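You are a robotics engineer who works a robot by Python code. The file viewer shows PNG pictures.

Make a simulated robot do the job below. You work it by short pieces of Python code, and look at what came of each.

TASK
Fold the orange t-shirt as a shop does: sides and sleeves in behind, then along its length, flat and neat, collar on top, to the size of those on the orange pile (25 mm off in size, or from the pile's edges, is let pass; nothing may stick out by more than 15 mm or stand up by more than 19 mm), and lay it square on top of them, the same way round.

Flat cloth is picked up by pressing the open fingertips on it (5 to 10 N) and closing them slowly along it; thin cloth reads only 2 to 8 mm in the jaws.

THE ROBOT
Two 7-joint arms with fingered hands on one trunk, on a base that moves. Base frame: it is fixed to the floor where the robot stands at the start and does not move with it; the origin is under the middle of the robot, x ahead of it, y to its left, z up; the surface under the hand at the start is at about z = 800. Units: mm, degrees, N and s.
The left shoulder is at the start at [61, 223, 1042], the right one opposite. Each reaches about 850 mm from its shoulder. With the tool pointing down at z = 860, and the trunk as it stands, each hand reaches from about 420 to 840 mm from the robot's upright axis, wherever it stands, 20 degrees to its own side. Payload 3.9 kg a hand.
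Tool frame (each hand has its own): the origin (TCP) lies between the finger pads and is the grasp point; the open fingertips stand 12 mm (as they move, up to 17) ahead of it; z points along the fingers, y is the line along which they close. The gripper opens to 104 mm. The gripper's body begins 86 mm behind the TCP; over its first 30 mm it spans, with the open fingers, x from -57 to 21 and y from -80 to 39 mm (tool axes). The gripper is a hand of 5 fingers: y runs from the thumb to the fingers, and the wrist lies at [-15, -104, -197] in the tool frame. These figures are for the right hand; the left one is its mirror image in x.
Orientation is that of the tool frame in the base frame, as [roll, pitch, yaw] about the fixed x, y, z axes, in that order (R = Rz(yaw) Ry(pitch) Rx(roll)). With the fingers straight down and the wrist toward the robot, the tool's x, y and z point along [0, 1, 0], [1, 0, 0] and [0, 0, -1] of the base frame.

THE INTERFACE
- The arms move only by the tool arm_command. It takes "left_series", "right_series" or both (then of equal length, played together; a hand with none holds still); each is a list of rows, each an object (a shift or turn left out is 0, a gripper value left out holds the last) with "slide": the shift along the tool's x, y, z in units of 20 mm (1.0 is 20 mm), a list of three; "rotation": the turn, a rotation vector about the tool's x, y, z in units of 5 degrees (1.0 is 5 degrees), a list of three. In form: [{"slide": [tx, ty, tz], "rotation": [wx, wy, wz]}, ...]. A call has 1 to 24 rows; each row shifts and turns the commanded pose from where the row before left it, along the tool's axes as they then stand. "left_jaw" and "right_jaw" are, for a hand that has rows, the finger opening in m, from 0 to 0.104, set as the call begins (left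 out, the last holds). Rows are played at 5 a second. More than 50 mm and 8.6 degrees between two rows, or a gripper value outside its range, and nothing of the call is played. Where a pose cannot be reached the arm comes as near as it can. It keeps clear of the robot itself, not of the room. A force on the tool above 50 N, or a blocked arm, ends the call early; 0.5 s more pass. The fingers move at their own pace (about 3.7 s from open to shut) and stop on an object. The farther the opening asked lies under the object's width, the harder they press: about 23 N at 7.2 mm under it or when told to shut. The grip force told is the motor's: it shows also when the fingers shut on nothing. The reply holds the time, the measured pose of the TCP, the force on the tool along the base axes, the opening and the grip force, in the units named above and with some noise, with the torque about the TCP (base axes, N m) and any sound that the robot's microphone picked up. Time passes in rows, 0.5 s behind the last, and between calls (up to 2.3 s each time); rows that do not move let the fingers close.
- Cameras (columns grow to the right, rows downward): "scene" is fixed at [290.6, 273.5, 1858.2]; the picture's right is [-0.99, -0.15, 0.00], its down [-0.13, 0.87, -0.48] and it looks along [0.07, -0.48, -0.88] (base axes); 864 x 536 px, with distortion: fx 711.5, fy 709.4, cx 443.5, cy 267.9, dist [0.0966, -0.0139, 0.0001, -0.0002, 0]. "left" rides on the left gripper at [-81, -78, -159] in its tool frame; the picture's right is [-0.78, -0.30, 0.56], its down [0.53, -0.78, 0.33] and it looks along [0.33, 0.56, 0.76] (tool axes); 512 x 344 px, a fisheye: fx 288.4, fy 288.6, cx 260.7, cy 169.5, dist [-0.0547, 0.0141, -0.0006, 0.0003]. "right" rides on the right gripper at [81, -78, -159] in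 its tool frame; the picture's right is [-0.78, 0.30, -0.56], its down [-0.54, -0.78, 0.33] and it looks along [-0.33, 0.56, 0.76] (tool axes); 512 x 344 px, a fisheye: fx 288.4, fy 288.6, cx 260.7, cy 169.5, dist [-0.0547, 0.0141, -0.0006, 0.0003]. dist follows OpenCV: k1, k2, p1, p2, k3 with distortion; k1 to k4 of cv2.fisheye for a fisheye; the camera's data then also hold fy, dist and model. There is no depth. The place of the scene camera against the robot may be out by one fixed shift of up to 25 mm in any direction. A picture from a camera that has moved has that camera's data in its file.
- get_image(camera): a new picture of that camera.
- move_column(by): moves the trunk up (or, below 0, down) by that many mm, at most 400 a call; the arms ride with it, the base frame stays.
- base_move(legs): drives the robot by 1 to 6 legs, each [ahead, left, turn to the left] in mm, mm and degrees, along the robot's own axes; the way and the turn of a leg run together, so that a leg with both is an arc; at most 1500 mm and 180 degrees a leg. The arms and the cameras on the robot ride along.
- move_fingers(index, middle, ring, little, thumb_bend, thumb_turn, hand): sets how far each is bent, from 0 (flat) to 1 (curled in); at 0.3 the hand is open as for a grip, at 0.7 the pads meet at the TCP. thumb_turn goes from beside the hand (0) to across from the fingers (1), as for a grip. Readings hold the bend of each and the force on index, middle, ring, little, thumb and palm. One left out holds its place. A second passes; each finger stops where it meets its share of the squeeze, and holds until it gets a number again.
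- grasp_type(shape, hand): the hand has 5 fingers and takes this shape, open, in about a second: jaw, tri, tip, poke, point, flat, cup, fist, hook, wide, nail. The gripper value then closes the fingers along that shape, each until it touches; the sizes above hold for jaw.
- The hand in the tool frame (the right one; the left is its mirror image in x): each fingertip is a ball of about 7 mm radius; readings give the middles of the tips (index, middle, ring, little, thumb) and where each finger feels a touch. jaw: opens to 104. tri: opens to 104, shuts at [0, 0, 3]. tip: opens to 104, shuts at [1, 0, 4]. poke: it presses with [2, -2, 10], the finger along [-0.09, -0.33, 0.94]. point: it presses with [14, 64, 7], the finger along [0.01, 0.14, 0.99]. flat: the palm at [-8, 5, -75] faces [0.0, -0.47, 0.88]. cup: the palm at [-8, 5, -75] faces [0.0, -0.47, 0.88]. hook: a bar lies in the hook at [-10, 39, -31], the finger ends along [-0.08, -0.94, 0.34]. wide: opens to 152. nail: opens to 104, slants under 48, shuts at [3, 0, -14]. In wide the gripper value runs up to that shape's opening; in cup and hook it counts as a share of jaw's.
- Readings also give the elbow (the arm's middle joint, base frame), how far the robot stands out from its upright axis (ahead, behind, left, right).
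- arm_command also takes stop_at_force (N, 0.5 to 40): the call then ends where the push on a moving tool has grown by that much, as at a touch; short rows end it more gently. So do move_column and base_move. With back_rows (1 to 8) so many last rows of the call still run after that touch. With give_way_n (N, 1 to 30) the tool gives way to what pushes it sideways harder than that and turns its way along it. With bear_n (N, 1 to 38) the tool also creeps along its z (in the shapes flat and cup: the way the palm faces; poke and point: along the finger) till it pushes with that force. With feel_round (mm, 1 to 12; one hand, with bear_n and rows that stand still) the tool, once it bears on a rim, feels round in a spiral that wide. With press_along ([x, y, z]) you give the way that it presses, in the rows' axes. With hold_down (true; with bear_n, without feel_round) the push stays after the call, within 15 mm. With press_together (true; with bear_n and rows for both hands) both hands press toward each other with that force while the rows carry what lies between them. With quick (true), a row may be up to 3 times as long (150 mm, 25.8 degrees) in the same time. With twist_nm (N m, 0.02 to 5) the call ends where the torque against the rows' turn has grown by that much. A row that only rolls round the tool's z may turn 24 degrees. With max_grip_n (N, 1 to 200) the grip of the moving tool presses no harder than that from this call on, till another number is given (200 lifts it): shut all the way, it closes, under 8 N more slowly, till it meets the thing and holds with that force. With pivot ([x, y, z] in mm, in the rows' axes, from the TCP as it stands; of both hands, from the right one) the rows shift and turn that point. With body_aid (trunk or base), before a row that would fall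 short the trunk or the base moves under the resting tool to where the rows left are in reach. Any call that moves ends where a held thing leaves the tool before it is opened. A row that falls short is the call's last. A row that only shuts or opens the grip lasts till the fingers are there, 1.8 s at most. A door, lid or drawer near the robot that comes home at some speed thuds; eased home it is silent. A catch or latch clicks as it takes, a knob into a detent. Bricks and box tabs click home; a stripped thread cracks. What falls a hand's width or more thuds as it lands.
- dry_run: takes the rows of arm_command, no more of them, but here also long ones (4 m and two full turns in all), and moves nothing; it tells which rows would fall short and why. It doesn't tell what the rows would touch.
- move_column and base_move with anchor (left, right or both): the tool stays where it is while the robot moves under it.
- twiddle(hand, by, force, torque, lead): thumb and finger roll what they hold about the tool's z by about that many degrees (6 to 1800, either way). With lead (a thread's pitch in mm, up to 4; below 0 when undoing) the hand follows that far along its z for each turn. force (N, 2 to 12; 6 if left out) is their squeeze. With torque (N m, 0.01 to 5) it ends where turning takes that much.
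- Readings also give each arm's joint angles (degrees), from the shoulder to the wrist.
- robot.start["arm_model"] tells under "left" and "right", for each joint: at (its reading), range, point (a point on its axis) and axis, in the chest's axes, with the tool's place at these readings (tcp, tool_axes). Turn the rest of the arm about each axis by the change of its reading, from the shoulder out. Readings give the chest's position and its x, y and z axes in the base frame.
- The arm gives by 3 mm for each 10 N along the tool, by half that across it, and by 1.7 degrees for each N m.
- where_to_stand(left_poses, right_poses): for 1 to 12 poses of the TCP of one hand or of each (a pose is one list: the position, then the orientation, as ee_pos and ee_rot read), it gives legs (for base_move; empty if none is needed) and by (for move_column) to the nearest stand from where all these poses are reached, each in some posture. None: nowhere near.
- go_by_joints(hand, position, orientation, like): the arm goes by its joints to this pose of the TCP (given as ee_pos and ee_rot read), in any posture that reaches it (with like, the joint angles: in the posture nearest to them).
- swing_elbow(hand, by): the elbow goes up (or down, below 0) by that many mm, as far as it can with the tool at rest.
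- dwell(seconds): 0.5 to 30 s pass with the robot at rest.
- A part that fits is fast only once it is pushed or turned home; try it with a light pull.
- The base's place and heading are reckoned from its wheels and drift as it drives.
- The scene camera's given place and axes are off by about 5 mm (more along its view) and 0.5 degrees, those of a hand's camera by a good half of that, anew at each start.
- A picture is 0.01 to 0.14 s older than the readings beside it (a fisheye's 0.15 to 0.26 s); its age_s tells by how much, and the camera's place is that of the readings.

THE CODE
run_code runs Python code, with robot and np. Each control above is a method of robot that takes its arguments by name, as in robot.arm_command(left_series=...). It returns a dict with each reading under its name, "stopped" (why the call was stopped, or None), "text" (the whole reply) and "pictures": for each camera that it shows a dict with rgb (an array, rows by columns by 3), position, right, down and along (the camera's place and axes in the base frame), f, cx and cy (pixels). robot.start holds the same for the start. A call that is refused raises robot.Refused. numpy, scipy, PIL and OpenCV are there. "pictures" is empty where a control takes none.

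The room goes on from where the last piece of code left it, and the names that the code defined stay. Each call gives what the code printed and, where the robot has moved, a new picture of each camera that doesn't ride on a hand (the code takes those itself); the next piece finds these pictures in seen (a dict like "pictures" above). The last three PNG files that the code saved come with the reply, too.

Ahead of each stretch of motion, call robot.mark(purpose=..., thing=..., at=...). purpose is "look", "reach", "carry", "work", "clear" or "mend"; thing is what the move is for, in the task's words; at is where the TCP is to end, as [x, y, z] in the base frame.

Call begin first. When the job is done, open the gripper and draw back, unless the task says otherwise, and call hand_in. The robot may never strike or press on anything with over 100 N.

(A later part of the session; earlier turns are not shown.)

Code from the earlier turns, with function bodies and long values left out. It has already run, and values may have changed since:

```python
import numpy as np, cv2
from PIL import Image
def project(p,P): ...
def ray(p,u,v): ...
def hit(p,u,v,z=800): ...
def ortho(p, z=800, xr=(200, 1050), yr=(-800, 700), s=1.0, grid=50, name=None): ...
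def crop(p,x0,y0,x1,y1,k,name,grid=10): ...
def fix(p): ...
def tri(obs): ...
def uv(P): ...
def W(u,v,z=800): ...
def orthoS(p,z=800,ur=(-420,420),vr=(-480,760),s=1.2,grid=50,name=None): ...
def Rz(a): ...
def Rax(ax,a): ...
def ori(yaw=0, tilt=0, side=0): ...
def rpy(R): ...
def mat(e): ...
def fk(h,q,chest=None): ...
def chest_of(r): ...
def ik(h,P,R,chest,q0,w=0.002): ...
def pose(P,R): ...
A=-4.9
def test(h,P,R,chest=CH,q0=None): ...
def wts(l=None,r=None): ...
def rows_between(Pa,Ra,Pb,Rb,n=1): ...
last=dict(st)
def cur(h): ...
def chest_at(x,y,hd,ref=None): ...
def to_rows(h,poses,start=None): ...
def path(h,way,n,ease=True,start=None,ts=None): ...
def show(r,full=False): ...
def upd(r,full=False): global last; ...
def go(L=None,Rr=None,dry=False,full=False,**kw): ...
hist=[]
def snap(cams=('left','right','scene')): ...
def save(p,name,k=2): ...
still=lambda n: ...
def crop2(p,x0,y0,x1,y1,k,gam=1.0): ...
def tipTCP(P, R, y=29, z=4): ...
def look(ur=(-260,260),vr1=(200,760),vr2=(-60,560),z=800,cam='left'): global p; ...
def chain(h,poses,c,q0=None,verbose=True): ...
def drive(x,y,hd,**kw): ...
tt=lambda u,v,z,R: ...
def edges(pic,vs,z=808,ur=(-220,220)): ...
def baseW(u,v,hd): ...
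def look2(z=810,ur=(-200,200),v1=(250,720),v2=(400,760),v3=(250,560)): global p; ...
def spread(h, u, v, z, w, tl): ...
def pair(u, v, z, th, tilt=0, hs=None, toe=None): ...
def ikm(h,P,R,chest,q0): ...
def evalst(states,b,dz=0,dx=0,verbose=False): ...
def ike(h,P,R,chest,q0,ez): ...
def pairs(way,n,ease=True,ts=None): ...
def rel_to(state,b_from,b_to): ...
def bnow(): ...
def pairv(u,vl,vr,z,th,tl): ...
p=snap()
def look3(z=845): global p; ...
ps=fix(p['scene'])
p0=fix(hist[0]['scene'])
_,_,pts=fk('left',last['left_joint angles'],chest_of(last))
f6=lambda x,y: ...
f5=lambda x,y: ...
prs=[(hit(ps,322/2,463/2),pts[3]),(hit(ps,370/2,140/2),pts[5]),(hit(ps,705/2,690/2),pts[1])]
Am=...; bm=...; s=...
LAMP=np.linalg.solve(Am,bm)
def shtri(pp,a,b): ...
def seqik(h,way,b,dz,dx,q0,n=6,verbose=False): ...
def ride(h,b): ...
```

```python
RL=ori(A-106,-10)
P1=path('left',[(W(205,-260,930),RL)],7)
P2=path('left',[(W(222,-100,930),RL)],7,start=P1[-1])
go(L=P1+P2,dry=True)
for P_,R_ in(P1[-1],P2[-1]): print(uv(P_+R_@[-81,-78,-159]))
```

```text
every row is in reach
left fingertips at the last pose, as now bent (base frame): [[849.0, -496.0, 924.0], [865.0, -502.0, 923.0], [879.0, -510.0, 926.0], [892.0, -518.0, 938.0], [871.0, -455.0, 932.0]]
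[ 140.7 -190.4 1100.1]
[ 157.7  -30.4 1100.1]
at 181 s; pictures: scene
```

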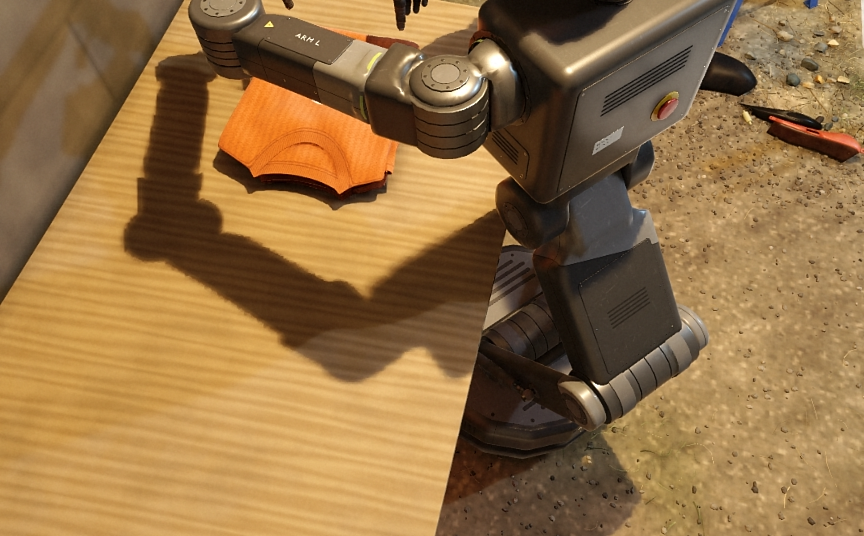

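```python
PP=path('left',[(W(190,-330,925),RL),(W(236,-220,905),RL),(W(240,-105,895),RL)],14)
go(L=PP,dry=True)
robot.mark(purpose='look',thing='far edge of the orange t-shirt on the pile',at=[float(x) for x in PP[-1][0]])
go(L=PP[:9]);pA=snap()
go(L=PP[9:]);pB=snap()
Image.fromarray(np.vstack([crop2(pA['left'],0,0,512,344,2,0.8),crop2(pB['left'],0,0,512,344,2,0.8)])).save('a.png')
Image.fromarray(np.hstack([orthoS(q['left'],z=845,ur=(-100,220),vr=(-460,10),s=1.9) for q in(pA,pB)])).save('b.png')
```

```text
every row is in reach
left fingertips at the last pose, as now bent (base frame): [[867.0, -503.0, 889.0], [883.0, -509.0, 888.0], [897.0, -516.0, 891.0], [910.0, -524.0, 903.0], [889.0, -462.0, 897.0]]
t 183.4 stopped None base [179.9, -446.1, -45.9]
left uvz [ 235.6 -222.   905.4] rot [-170.0, -0.1, -20.8] F [0.1, 0.3, 0.1] w 33.1 grip 0.0 ff [0.1, 0.0, 0.0, 0.0, 0.0, 0.0] q [79.6, 42.0, -81.7, 40.6, 109.5, -73.7, -71.4]
right uvz [-114.9 -399.9  928.5] rot [-170.2, -2.6, 8.9] F [-0.5, -0.5, 0.0] w 33.4 grip 0.0 ff [0.0, 0.0, 0.0, 0.0, 0.0, 0.0] q [91.8, 8.7, -101.9, 97.9, 65.3, -92.2, 126.9]
t 185.4 stopped None base [179.9, -446.2, -45.9]
left uvz [ 240.  -105.9  895.4] rot [-170.0, 0.0, -20.7] F [-0.4, 0.0, 0.0] w 32.7 grip 0.0 ff [0.1, 0.0, 0.0, 0.0, 0.1, 0.1] q [76.5, 57.9, -82.6, 51.3, 113.6, -73.7, -77.4]
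right uvz [-114.9 -399.8  928.4] rot [-170.2, -2.6, 8.9] F [-0.1, 0.6, -0.1] w 33.4 grip 0.0 ff [0.1, 0.0, 0.0, 0.0, 0.0, 0.1] q [91.8, 8.7, -101.9, 97.9, 65.3, -92.1, 126.9]
at 185 s; pictures: scene, a.png, b.png
```

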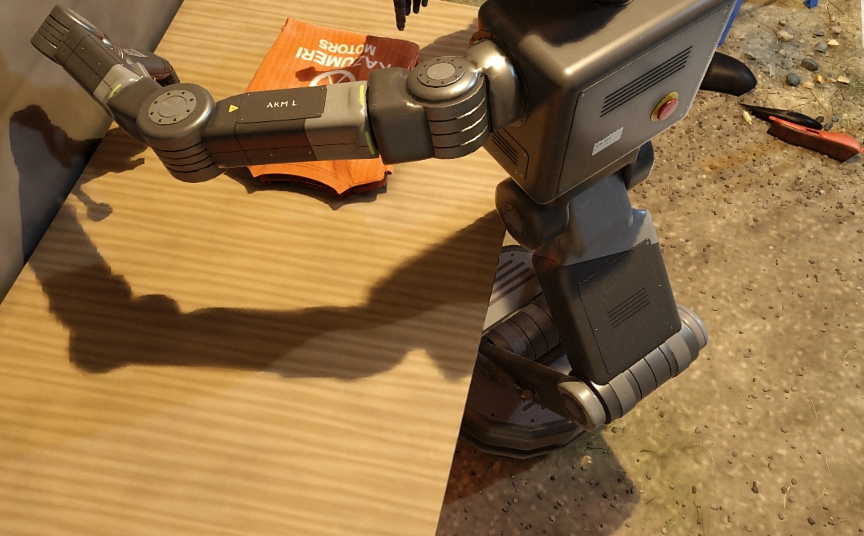

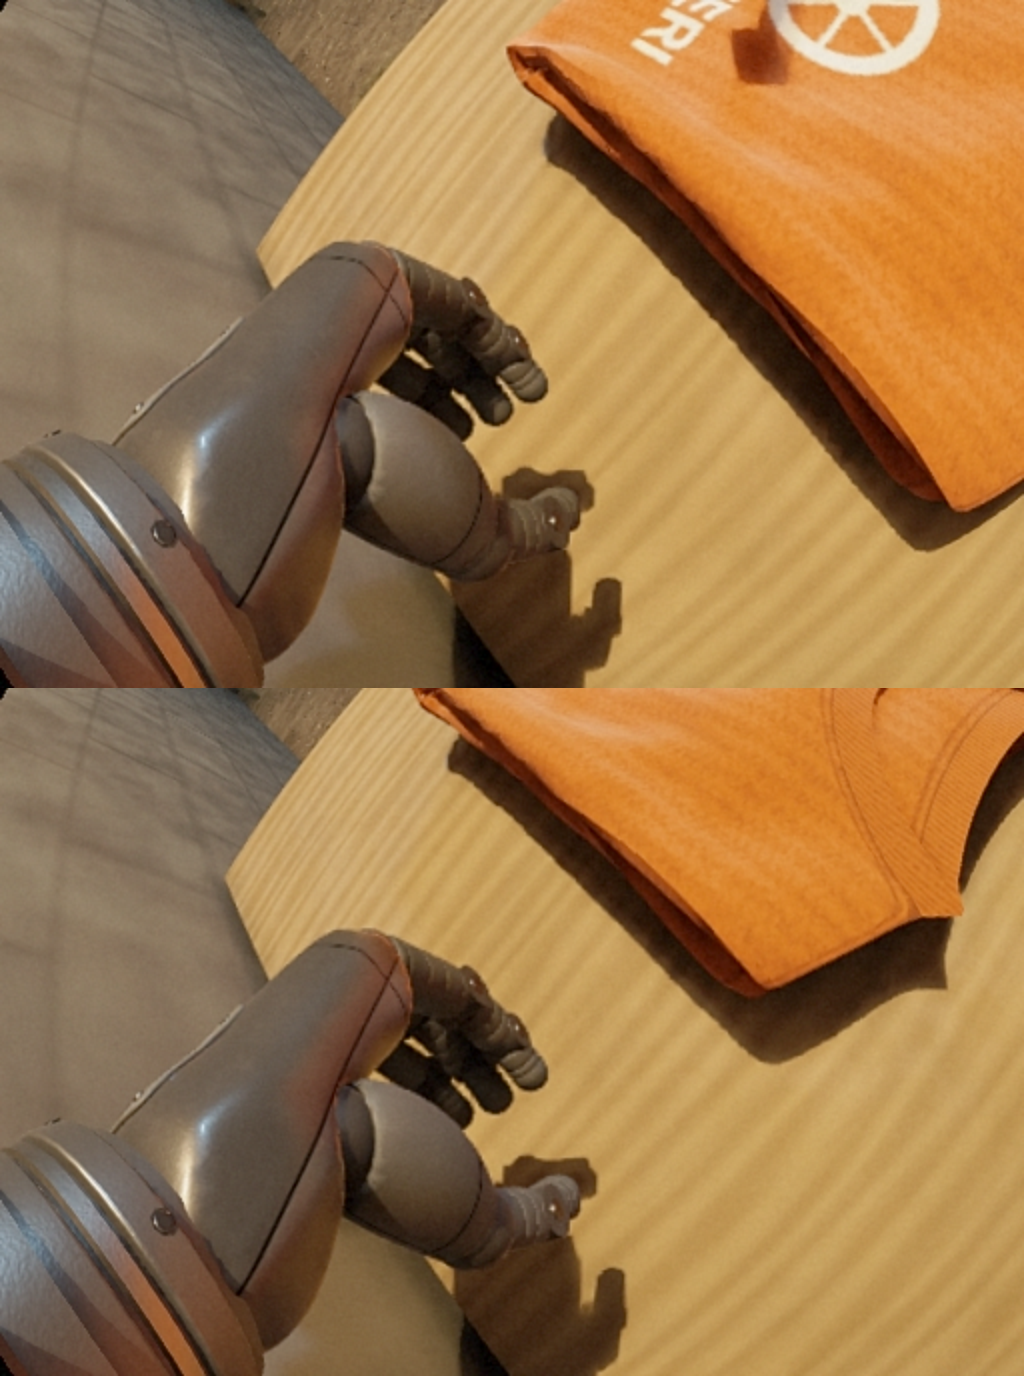

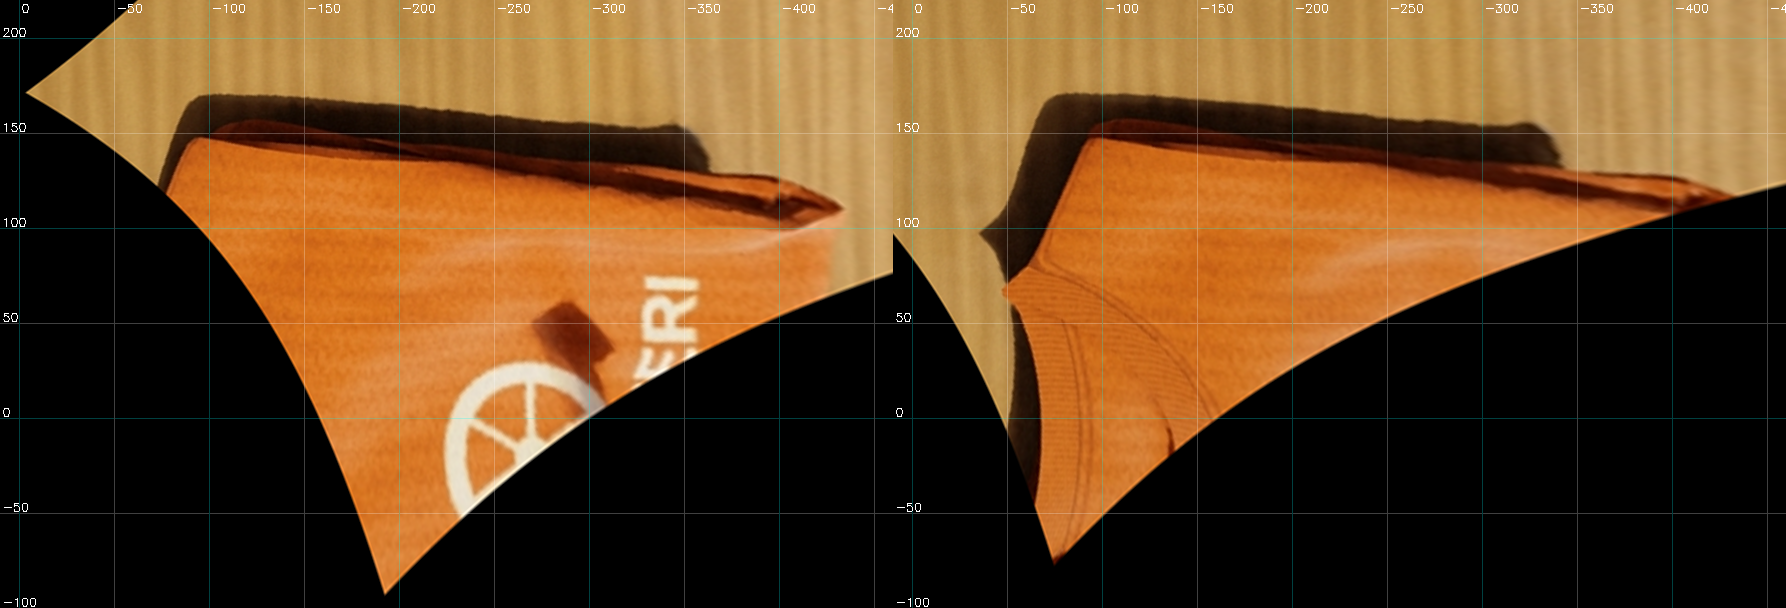

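```python
Image.fromarray(crop2(pA['left'],240,0,512,290,5,0.5)).save('a.png')
Image.fromarray(crop2(pB['left'],200,0,512,200,5,0.5)).save('b.png')
Image.fromarray(crop2(pB['scene'],220,0,440,215,6,0.6)).save('c.png')
```

```text
at 185 s; pictures: a.png, b.png, c.png
```

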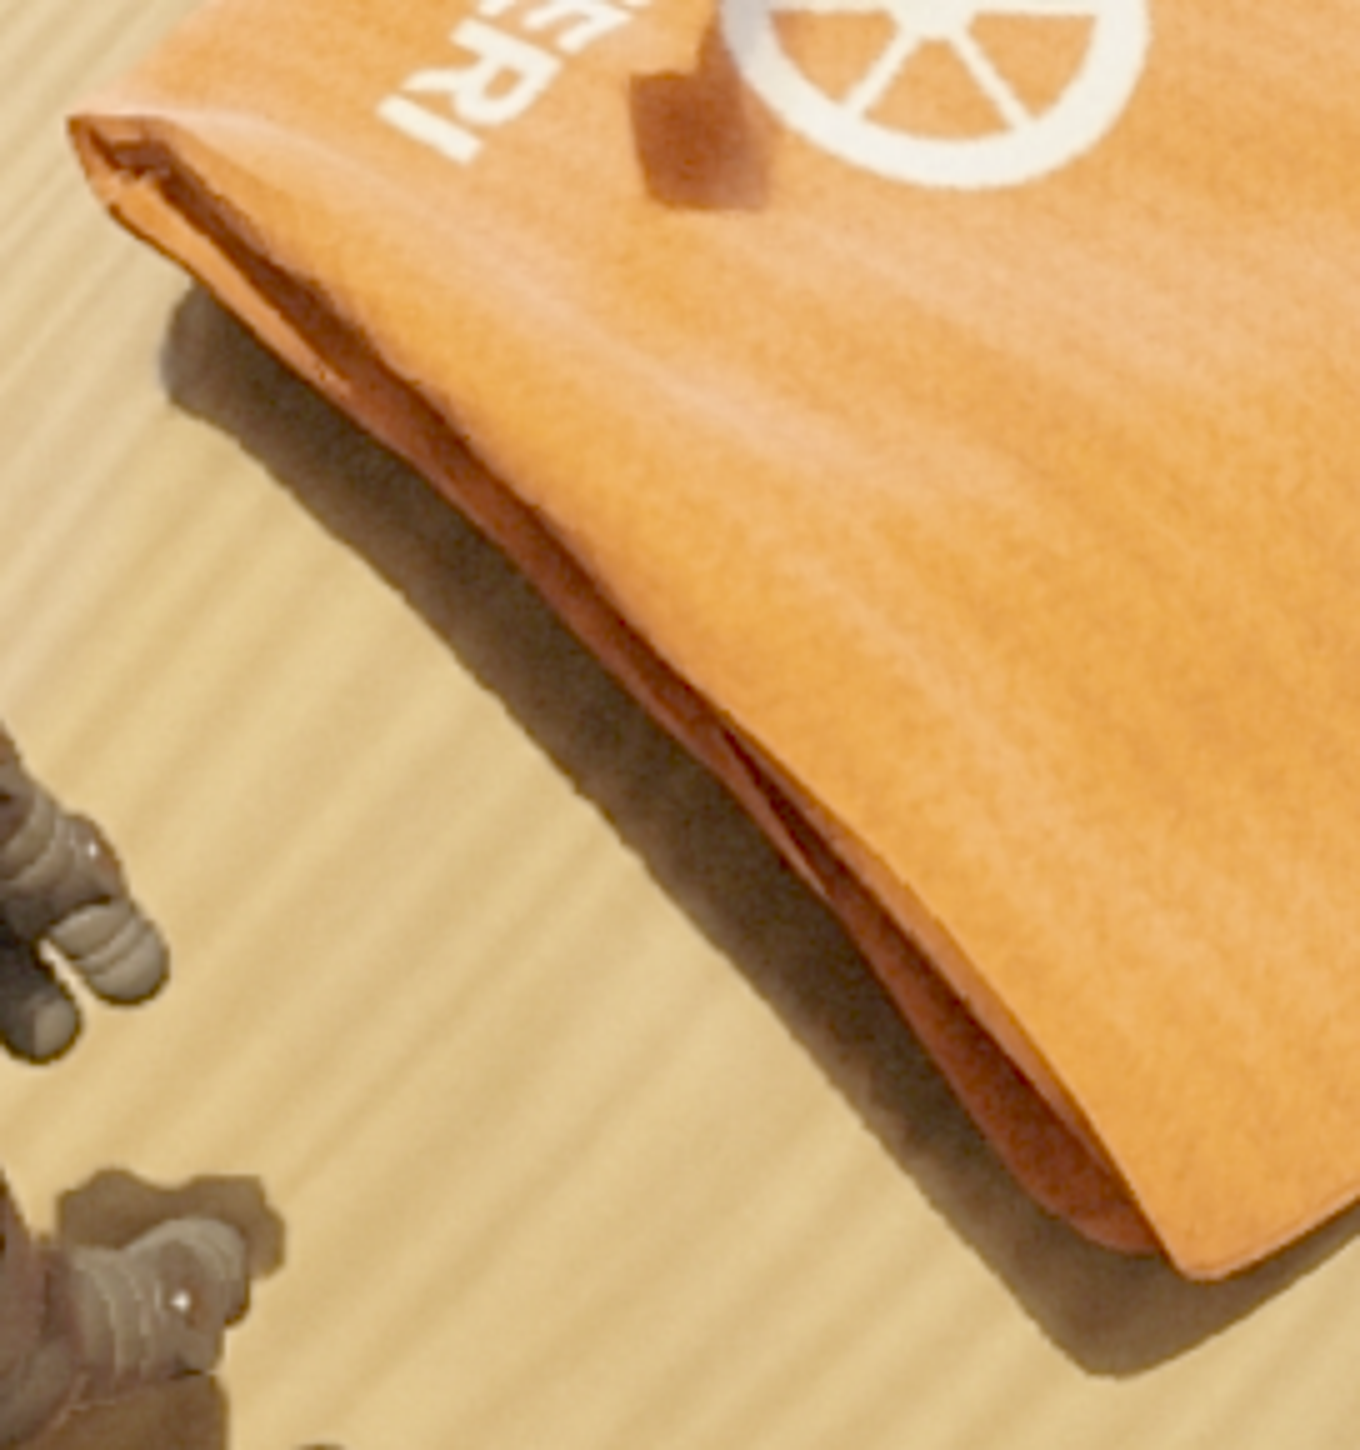

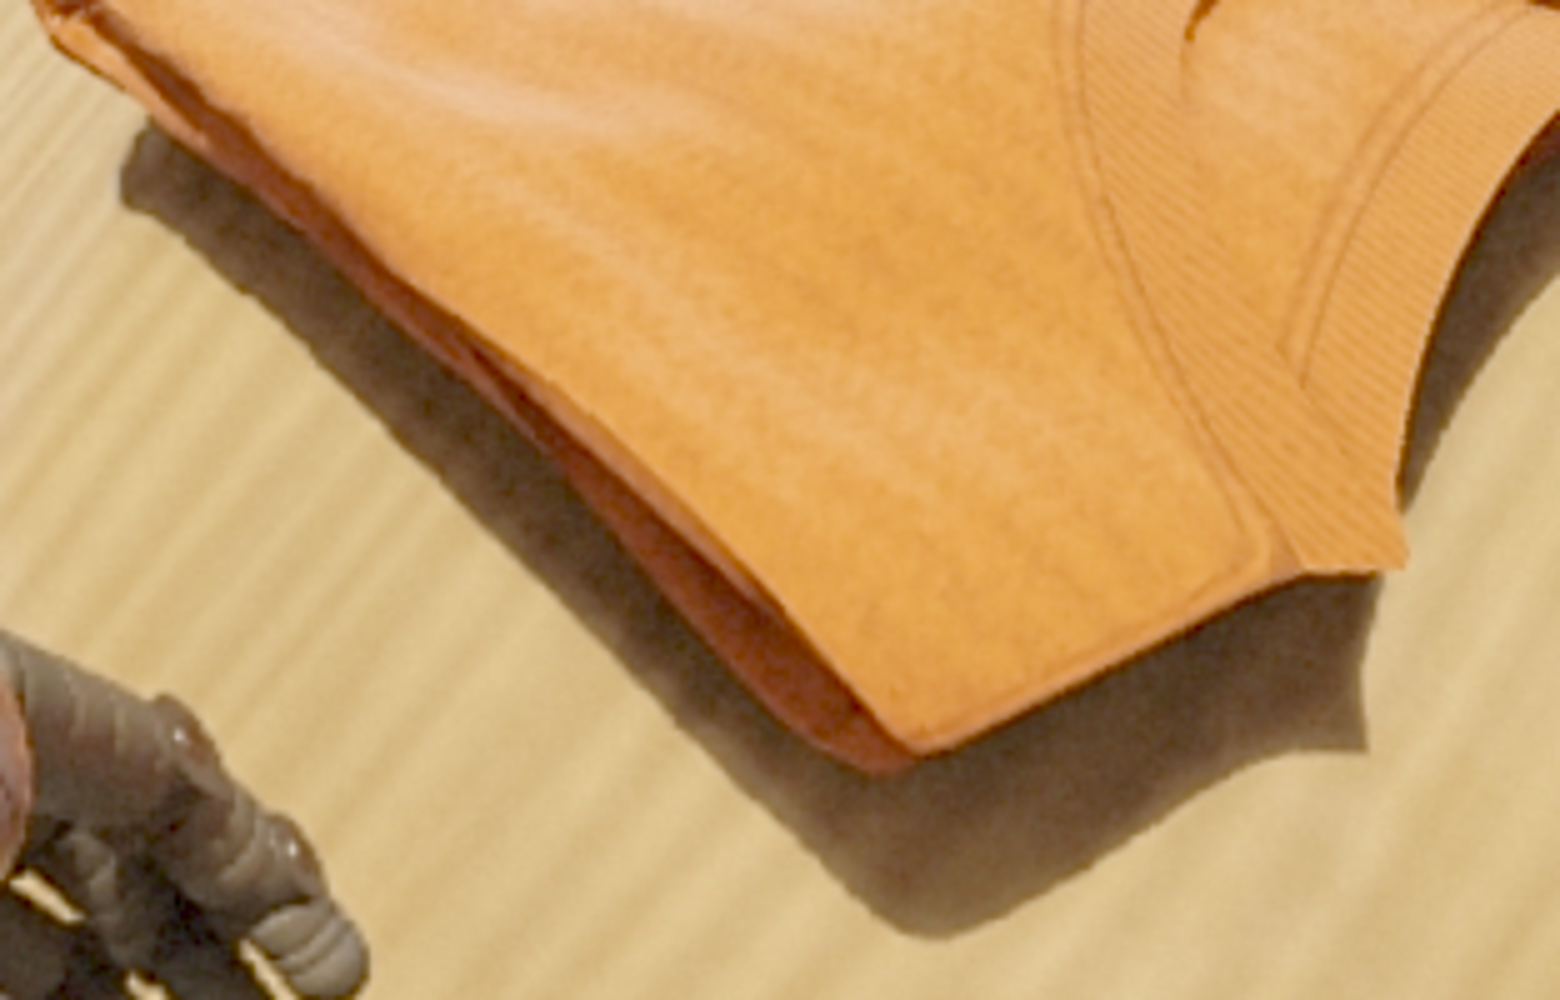

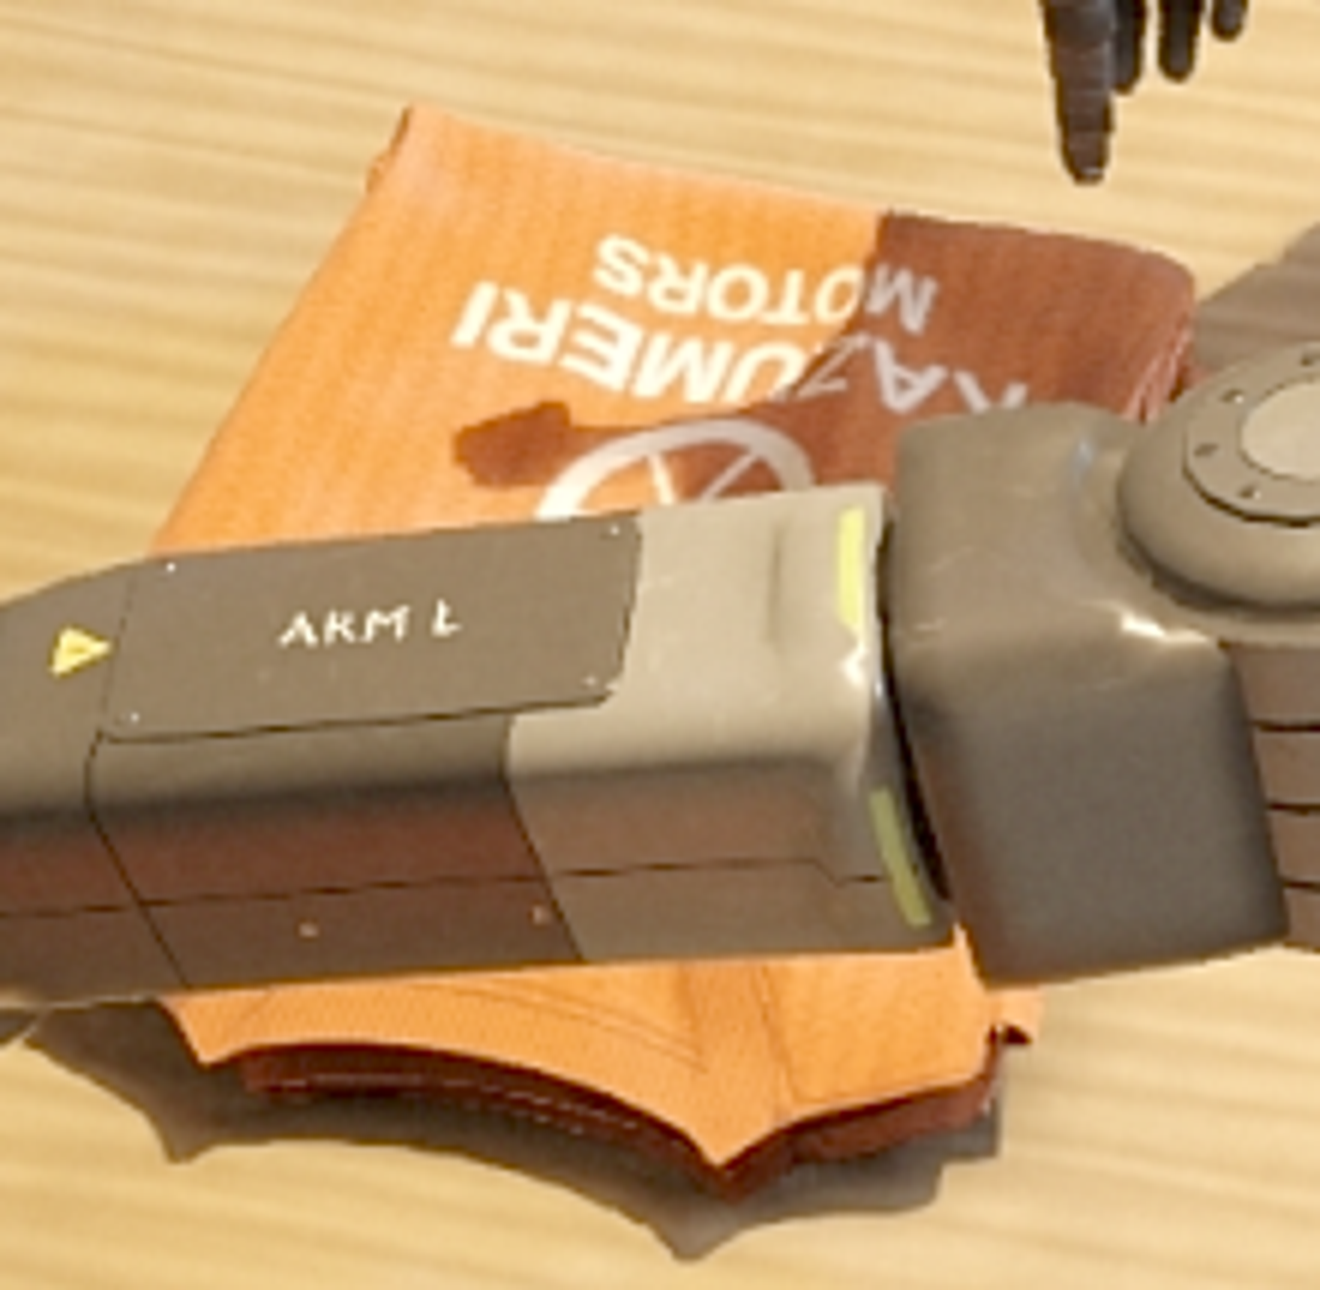

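```python
fa=lambda x,y:(pA['left'],240+x/5-.4,y/5-.4);fb=lambda x,y:(pB['left'],200+x/5-.4,y/5-.4);fs=lambda x,y:(fix(pB['scene']),220+x/6-.42,y/6-.42)
for n,o in[('shoulder',[fa(1205,1280),fb(925,755)]),('hem far',[fa(1040,1200),fb(790,730)]),('hem far2',[fa(1140,1252),fb(885,775)]),('foldtop',[fa(68,120),(p['right'],(1300-1048)/4-.4,175/4-.4)]),('foldtop s',[fa(68,120),fs(412,103)]),('foldlow',[fa(105,210),fb(45,45)]),('hub',[fa(935,10),(p['right'],(990-921.5)/1.8,463/1.8),(p['left'],863/1.8,465/1.8)]),('I end',[fa(470,160),(p['right'],(1215-1048)/4,465/4)])]:
    X,e=tri(o);print(n,uv(X),e)
from scipy.ndimage import gaussian_filter,uniform_filter
def sweep(cams,ur,vr,zs,s=1.0,win=21):
    best=None;S=[]
    for z in zs:
        gs=[];ok=None
        for c in cams:
            im=orthoS(c,z=z,ur=ur,vr=vr,s=s,grid=0).astype(float)
            m=(im[...,0]>im[...,2]*1.0)&(im.sum(2)>30)
            g=np.log(im[...,1]+im[...,0]*.5+10);g=gaussian_filter(g,.8)-gaussian_filter(g,4)
            g=g/np.sqrt(uniform_filter(g*g,win)+1e-6)
            gs.append(g*m)
        sc=np.mean([uniform_filter(gs[i]*gs[j],win) for i in range(len(gs)) for j in range(i)],0)
        S.append(sc)
    S=np.array(S);return np.array(zs)[S.argmax(0)],S.max(0)
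def showsweep(cams,ur,vr,zs=np.arange(825,890,1.),step=20,thr=.35,win=21):
    Z,Q=sweep(cams,ur,vr,zs,win=win)
    vs=list(range(vr[1]-10,vr[0],-step));print('     '+' '.join('%4d'%v for v in vs))
    for u in range(ur[1]-10,ur[0],-step):
        print('%4d '%u+' '.join(('%4d'%(Z[ur[1]-u,vr[1]-v]-800) if Q[ur[1]-u,vr[1]-v]>thr else '   .') for v in vs))
    return Z,Q
Z,Q=showsweep([pA['left'],pB['left']],(-20,160),(-420,-60))
Z,Q=showsweep([p['left'],p['right']],(-170,150),(-430,-180))
```

```text
shoulder [146.8 -90.8 848.1] [array([-0.3,  0.3]), array([ 0.3, -0.3])]
hem far [ 156.1 -118.8  823.9] [array([-0.4,  0.4]), array([ 0.3, -0.4])]
hem far2 [150.6 -98.8 828.6] [array([-1.,  1.]), array([ 0.9, -1. ])]
foldtop [ 118.1 -402.4  870.9] [array([-1.1, -0.1]), array([-0.2,  1.2])]
foldtop s [ 117.2 -402.2  869.3] [array([0.3, 0.2]), array([ 0. , -0.2])]
foldlow [ 129.7 -385.6  858. ] [array([-0.4,  0.5]), array([ 0.3, -0.4])]
hub [ -11.8 -263.9  853.1] [array([0.3, 0.3]), array([-0.2, -1.4]), array([ 1. , -0.5])]
I end [  75.9 -341.4  841.4] [array([-9., -1.]), array([-1.9, 10.2])]
      -70  -90 -110 -130 -150 -170 -190 -210 -230 -250 -270 -290 -310 -330 -350 -370 -390 -410
 150    .   49   57   55   35   56   89   68   69   88   66   64   25   25   25   60   57   35
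 130    .   49    .   40   62   64   76   52   25   63   52   60   46   43   69   61   44   25
 110    .    .    .   57   68   59   76   66   69   69    .    .    .   28   41   29   36    .
  90    .    .    .   43   58   60   59   61   56   54   46   38   25    .    .    .    .    .
  70    .    .    .    .   61   63   60   37   35   31   27    .    .    .    .    .    .    .
  50    .    .    .    .    .   50   28    .    .    .    .    .    .    .    .    .    .    .
  30    .    .    .    .    .   25   25    .    .    .    .    .    .    .    .    .    .    .
  10    .    .    .    .    .    .    .    .    .    .    .    .    .    .    .    .    .    .
 -10    .    .    .    .    .    .    .    .    .    .    .    .    .    .    .    .    .    .
     -190 -210 -230 -250 -270 -290 -310 -330 -350 -370 -390 -410
 140    .    .    .    .    .    .    .    .    .    .    .    .
 120    .    .    .    .    .    .    .    .   72   81    .   40
 100    .    .    .    .    .    .    .    .    .   26   27   62
  80    .    .    .    .    .    .    .   57   58   63   63    .
  60    .    .    .    .    .   42    .   59   60    .   66   25
  40    .    .    .    .    .   49   56   58   61   62    .   25
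  20    .    .   47   55   51   47   43   52   52   57   63   25
   0    .    .    .   52   57   56    .   53   53   56   66   25
 -20    .    .    .   60   56   58   69   56   55   59    .    .
 -40    .    .    .    .   61   67   68   62   65   68   70    .
 -60    .    .    .    .    .    .    .   66   66   68   72    .
 -80    .    .    .    .    .    .    .   59   60   65   70   26
-100    .    .    .    .    .    .    .   56   58   63   66   32
-120    .    .    .    .    .    .    .    .   60   65    .   66
-140    .    .    .    .    .    .    .    .   68   65    .   64
-160    .    .    .    .    .    .    .    .    .    .    .    .
at 185 s; pictures: none, as the robot has not moved
```

```python
print(len(hist),[ (i,list(h.keys())) for i,h in enumerate(hist) if len(h)!=3])
ims=[]
for i,h in enumerate(hist):
    if 'scene' in h:
        im=np.ascontiguousarray(h['scene']['rgb'][0:536,0:560]).copy();im=cv2.resize(im,(280,268),interpolation=cv2.INTER_AREA);cv2.putText(im,str(i),(5,25),0,.9,(255,255,255),2);ims.append(im)
while len(ims)%6: ims.append(ims[0]*0)
rows=[np.hstack(ims[i:i+6]) for i in range(0,len(ims),6)]
Image.fromarray(np.vstack(rows[:5])).save('a.png')
if len(rows)>5: Image.fromarray(np.vstack(rows[5:10])).save('b.png')
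```

```text
40 [(1, ['left', 'right']), (2, ['left', 'right']), (9, ['left', 'right']), (17, ['left', 'right']), (22, ['left', 'right']), (26, ['left', 'right']), (27, ['left', 'right'])]
at 185 s; pictures: a.png, b.png
```

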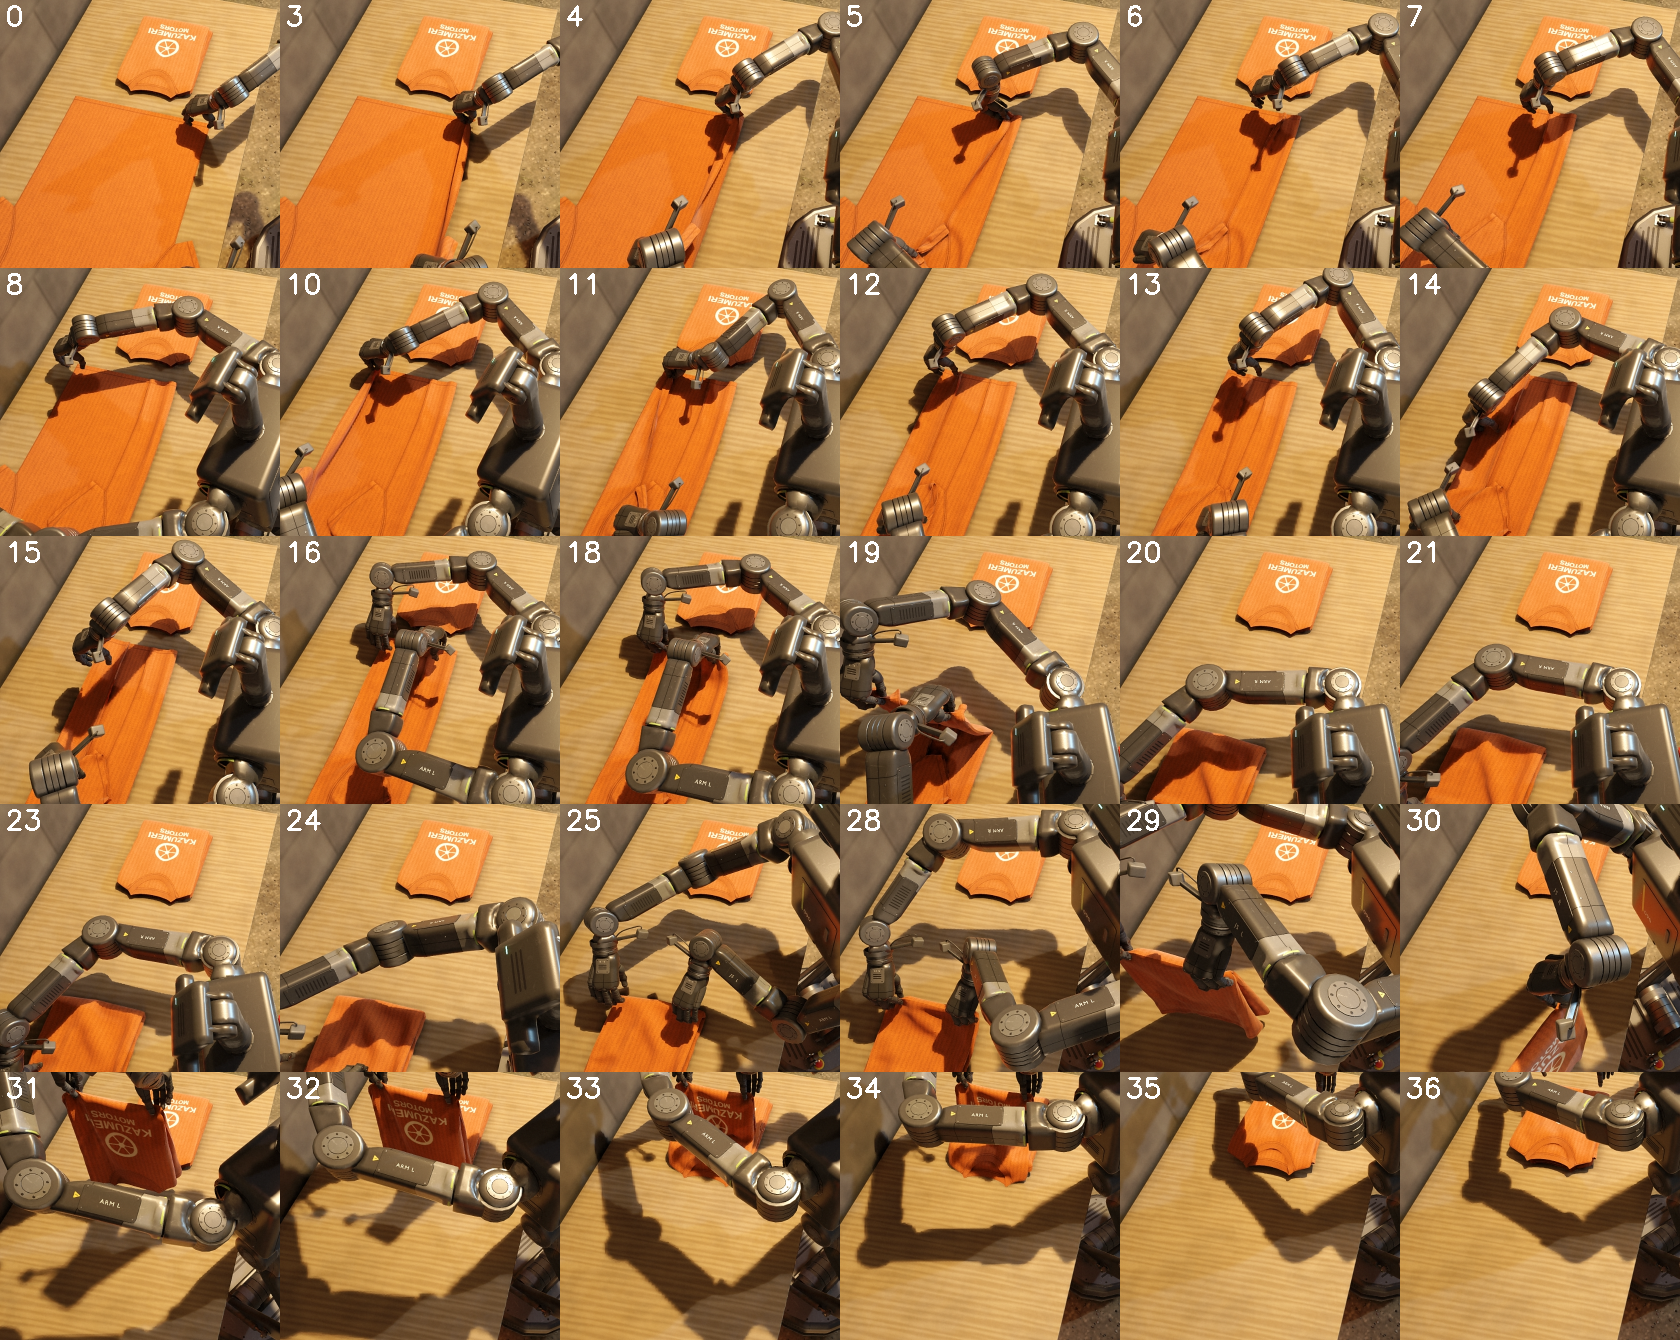

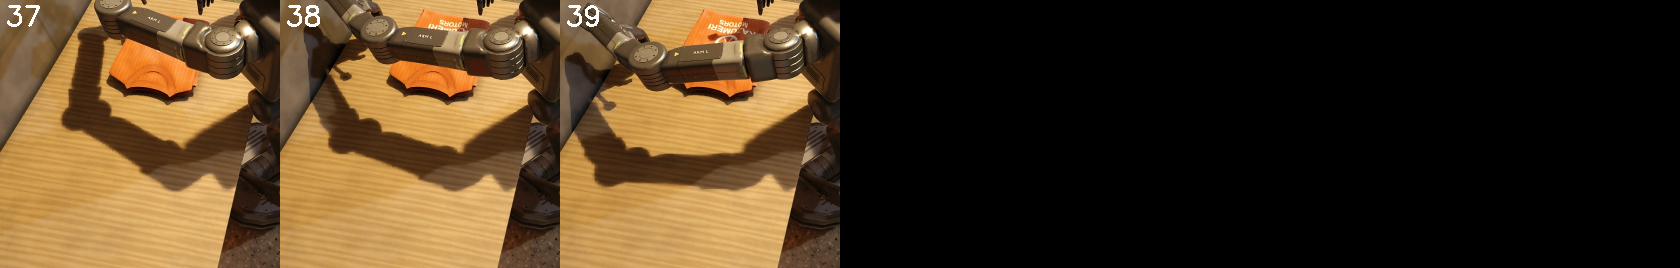

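```python
Image.fromarray(np.vstack([orthoS(hist[i]['scene'],z=805,ur=(-260,260),vr=(-40,760),s=0.95) for i in(13,15,24)])).save('a.png')
Image.fromarray(np.vstack([np.hstack([crop2(hist[i][c],0,0,512,344,1,0.7) for c in('left','right')]+[cv2.resize(hist[i]['scene']['rgb'],(554,344))]) for i in(20,23,24,29)])).save('b.png')
Image.fromarray(np.vstack([np.hstack([crop2(hist[i][c],0,0,512,344,1,0.7) for c in('left','right')]+[cv2.resize(hist[i]['scene']['rgb'],(554,344))]) for i in(30,31,33,34)])).save('c.png')
```

```text
at 185 s; pictures: a.png, b.png, c.png
```

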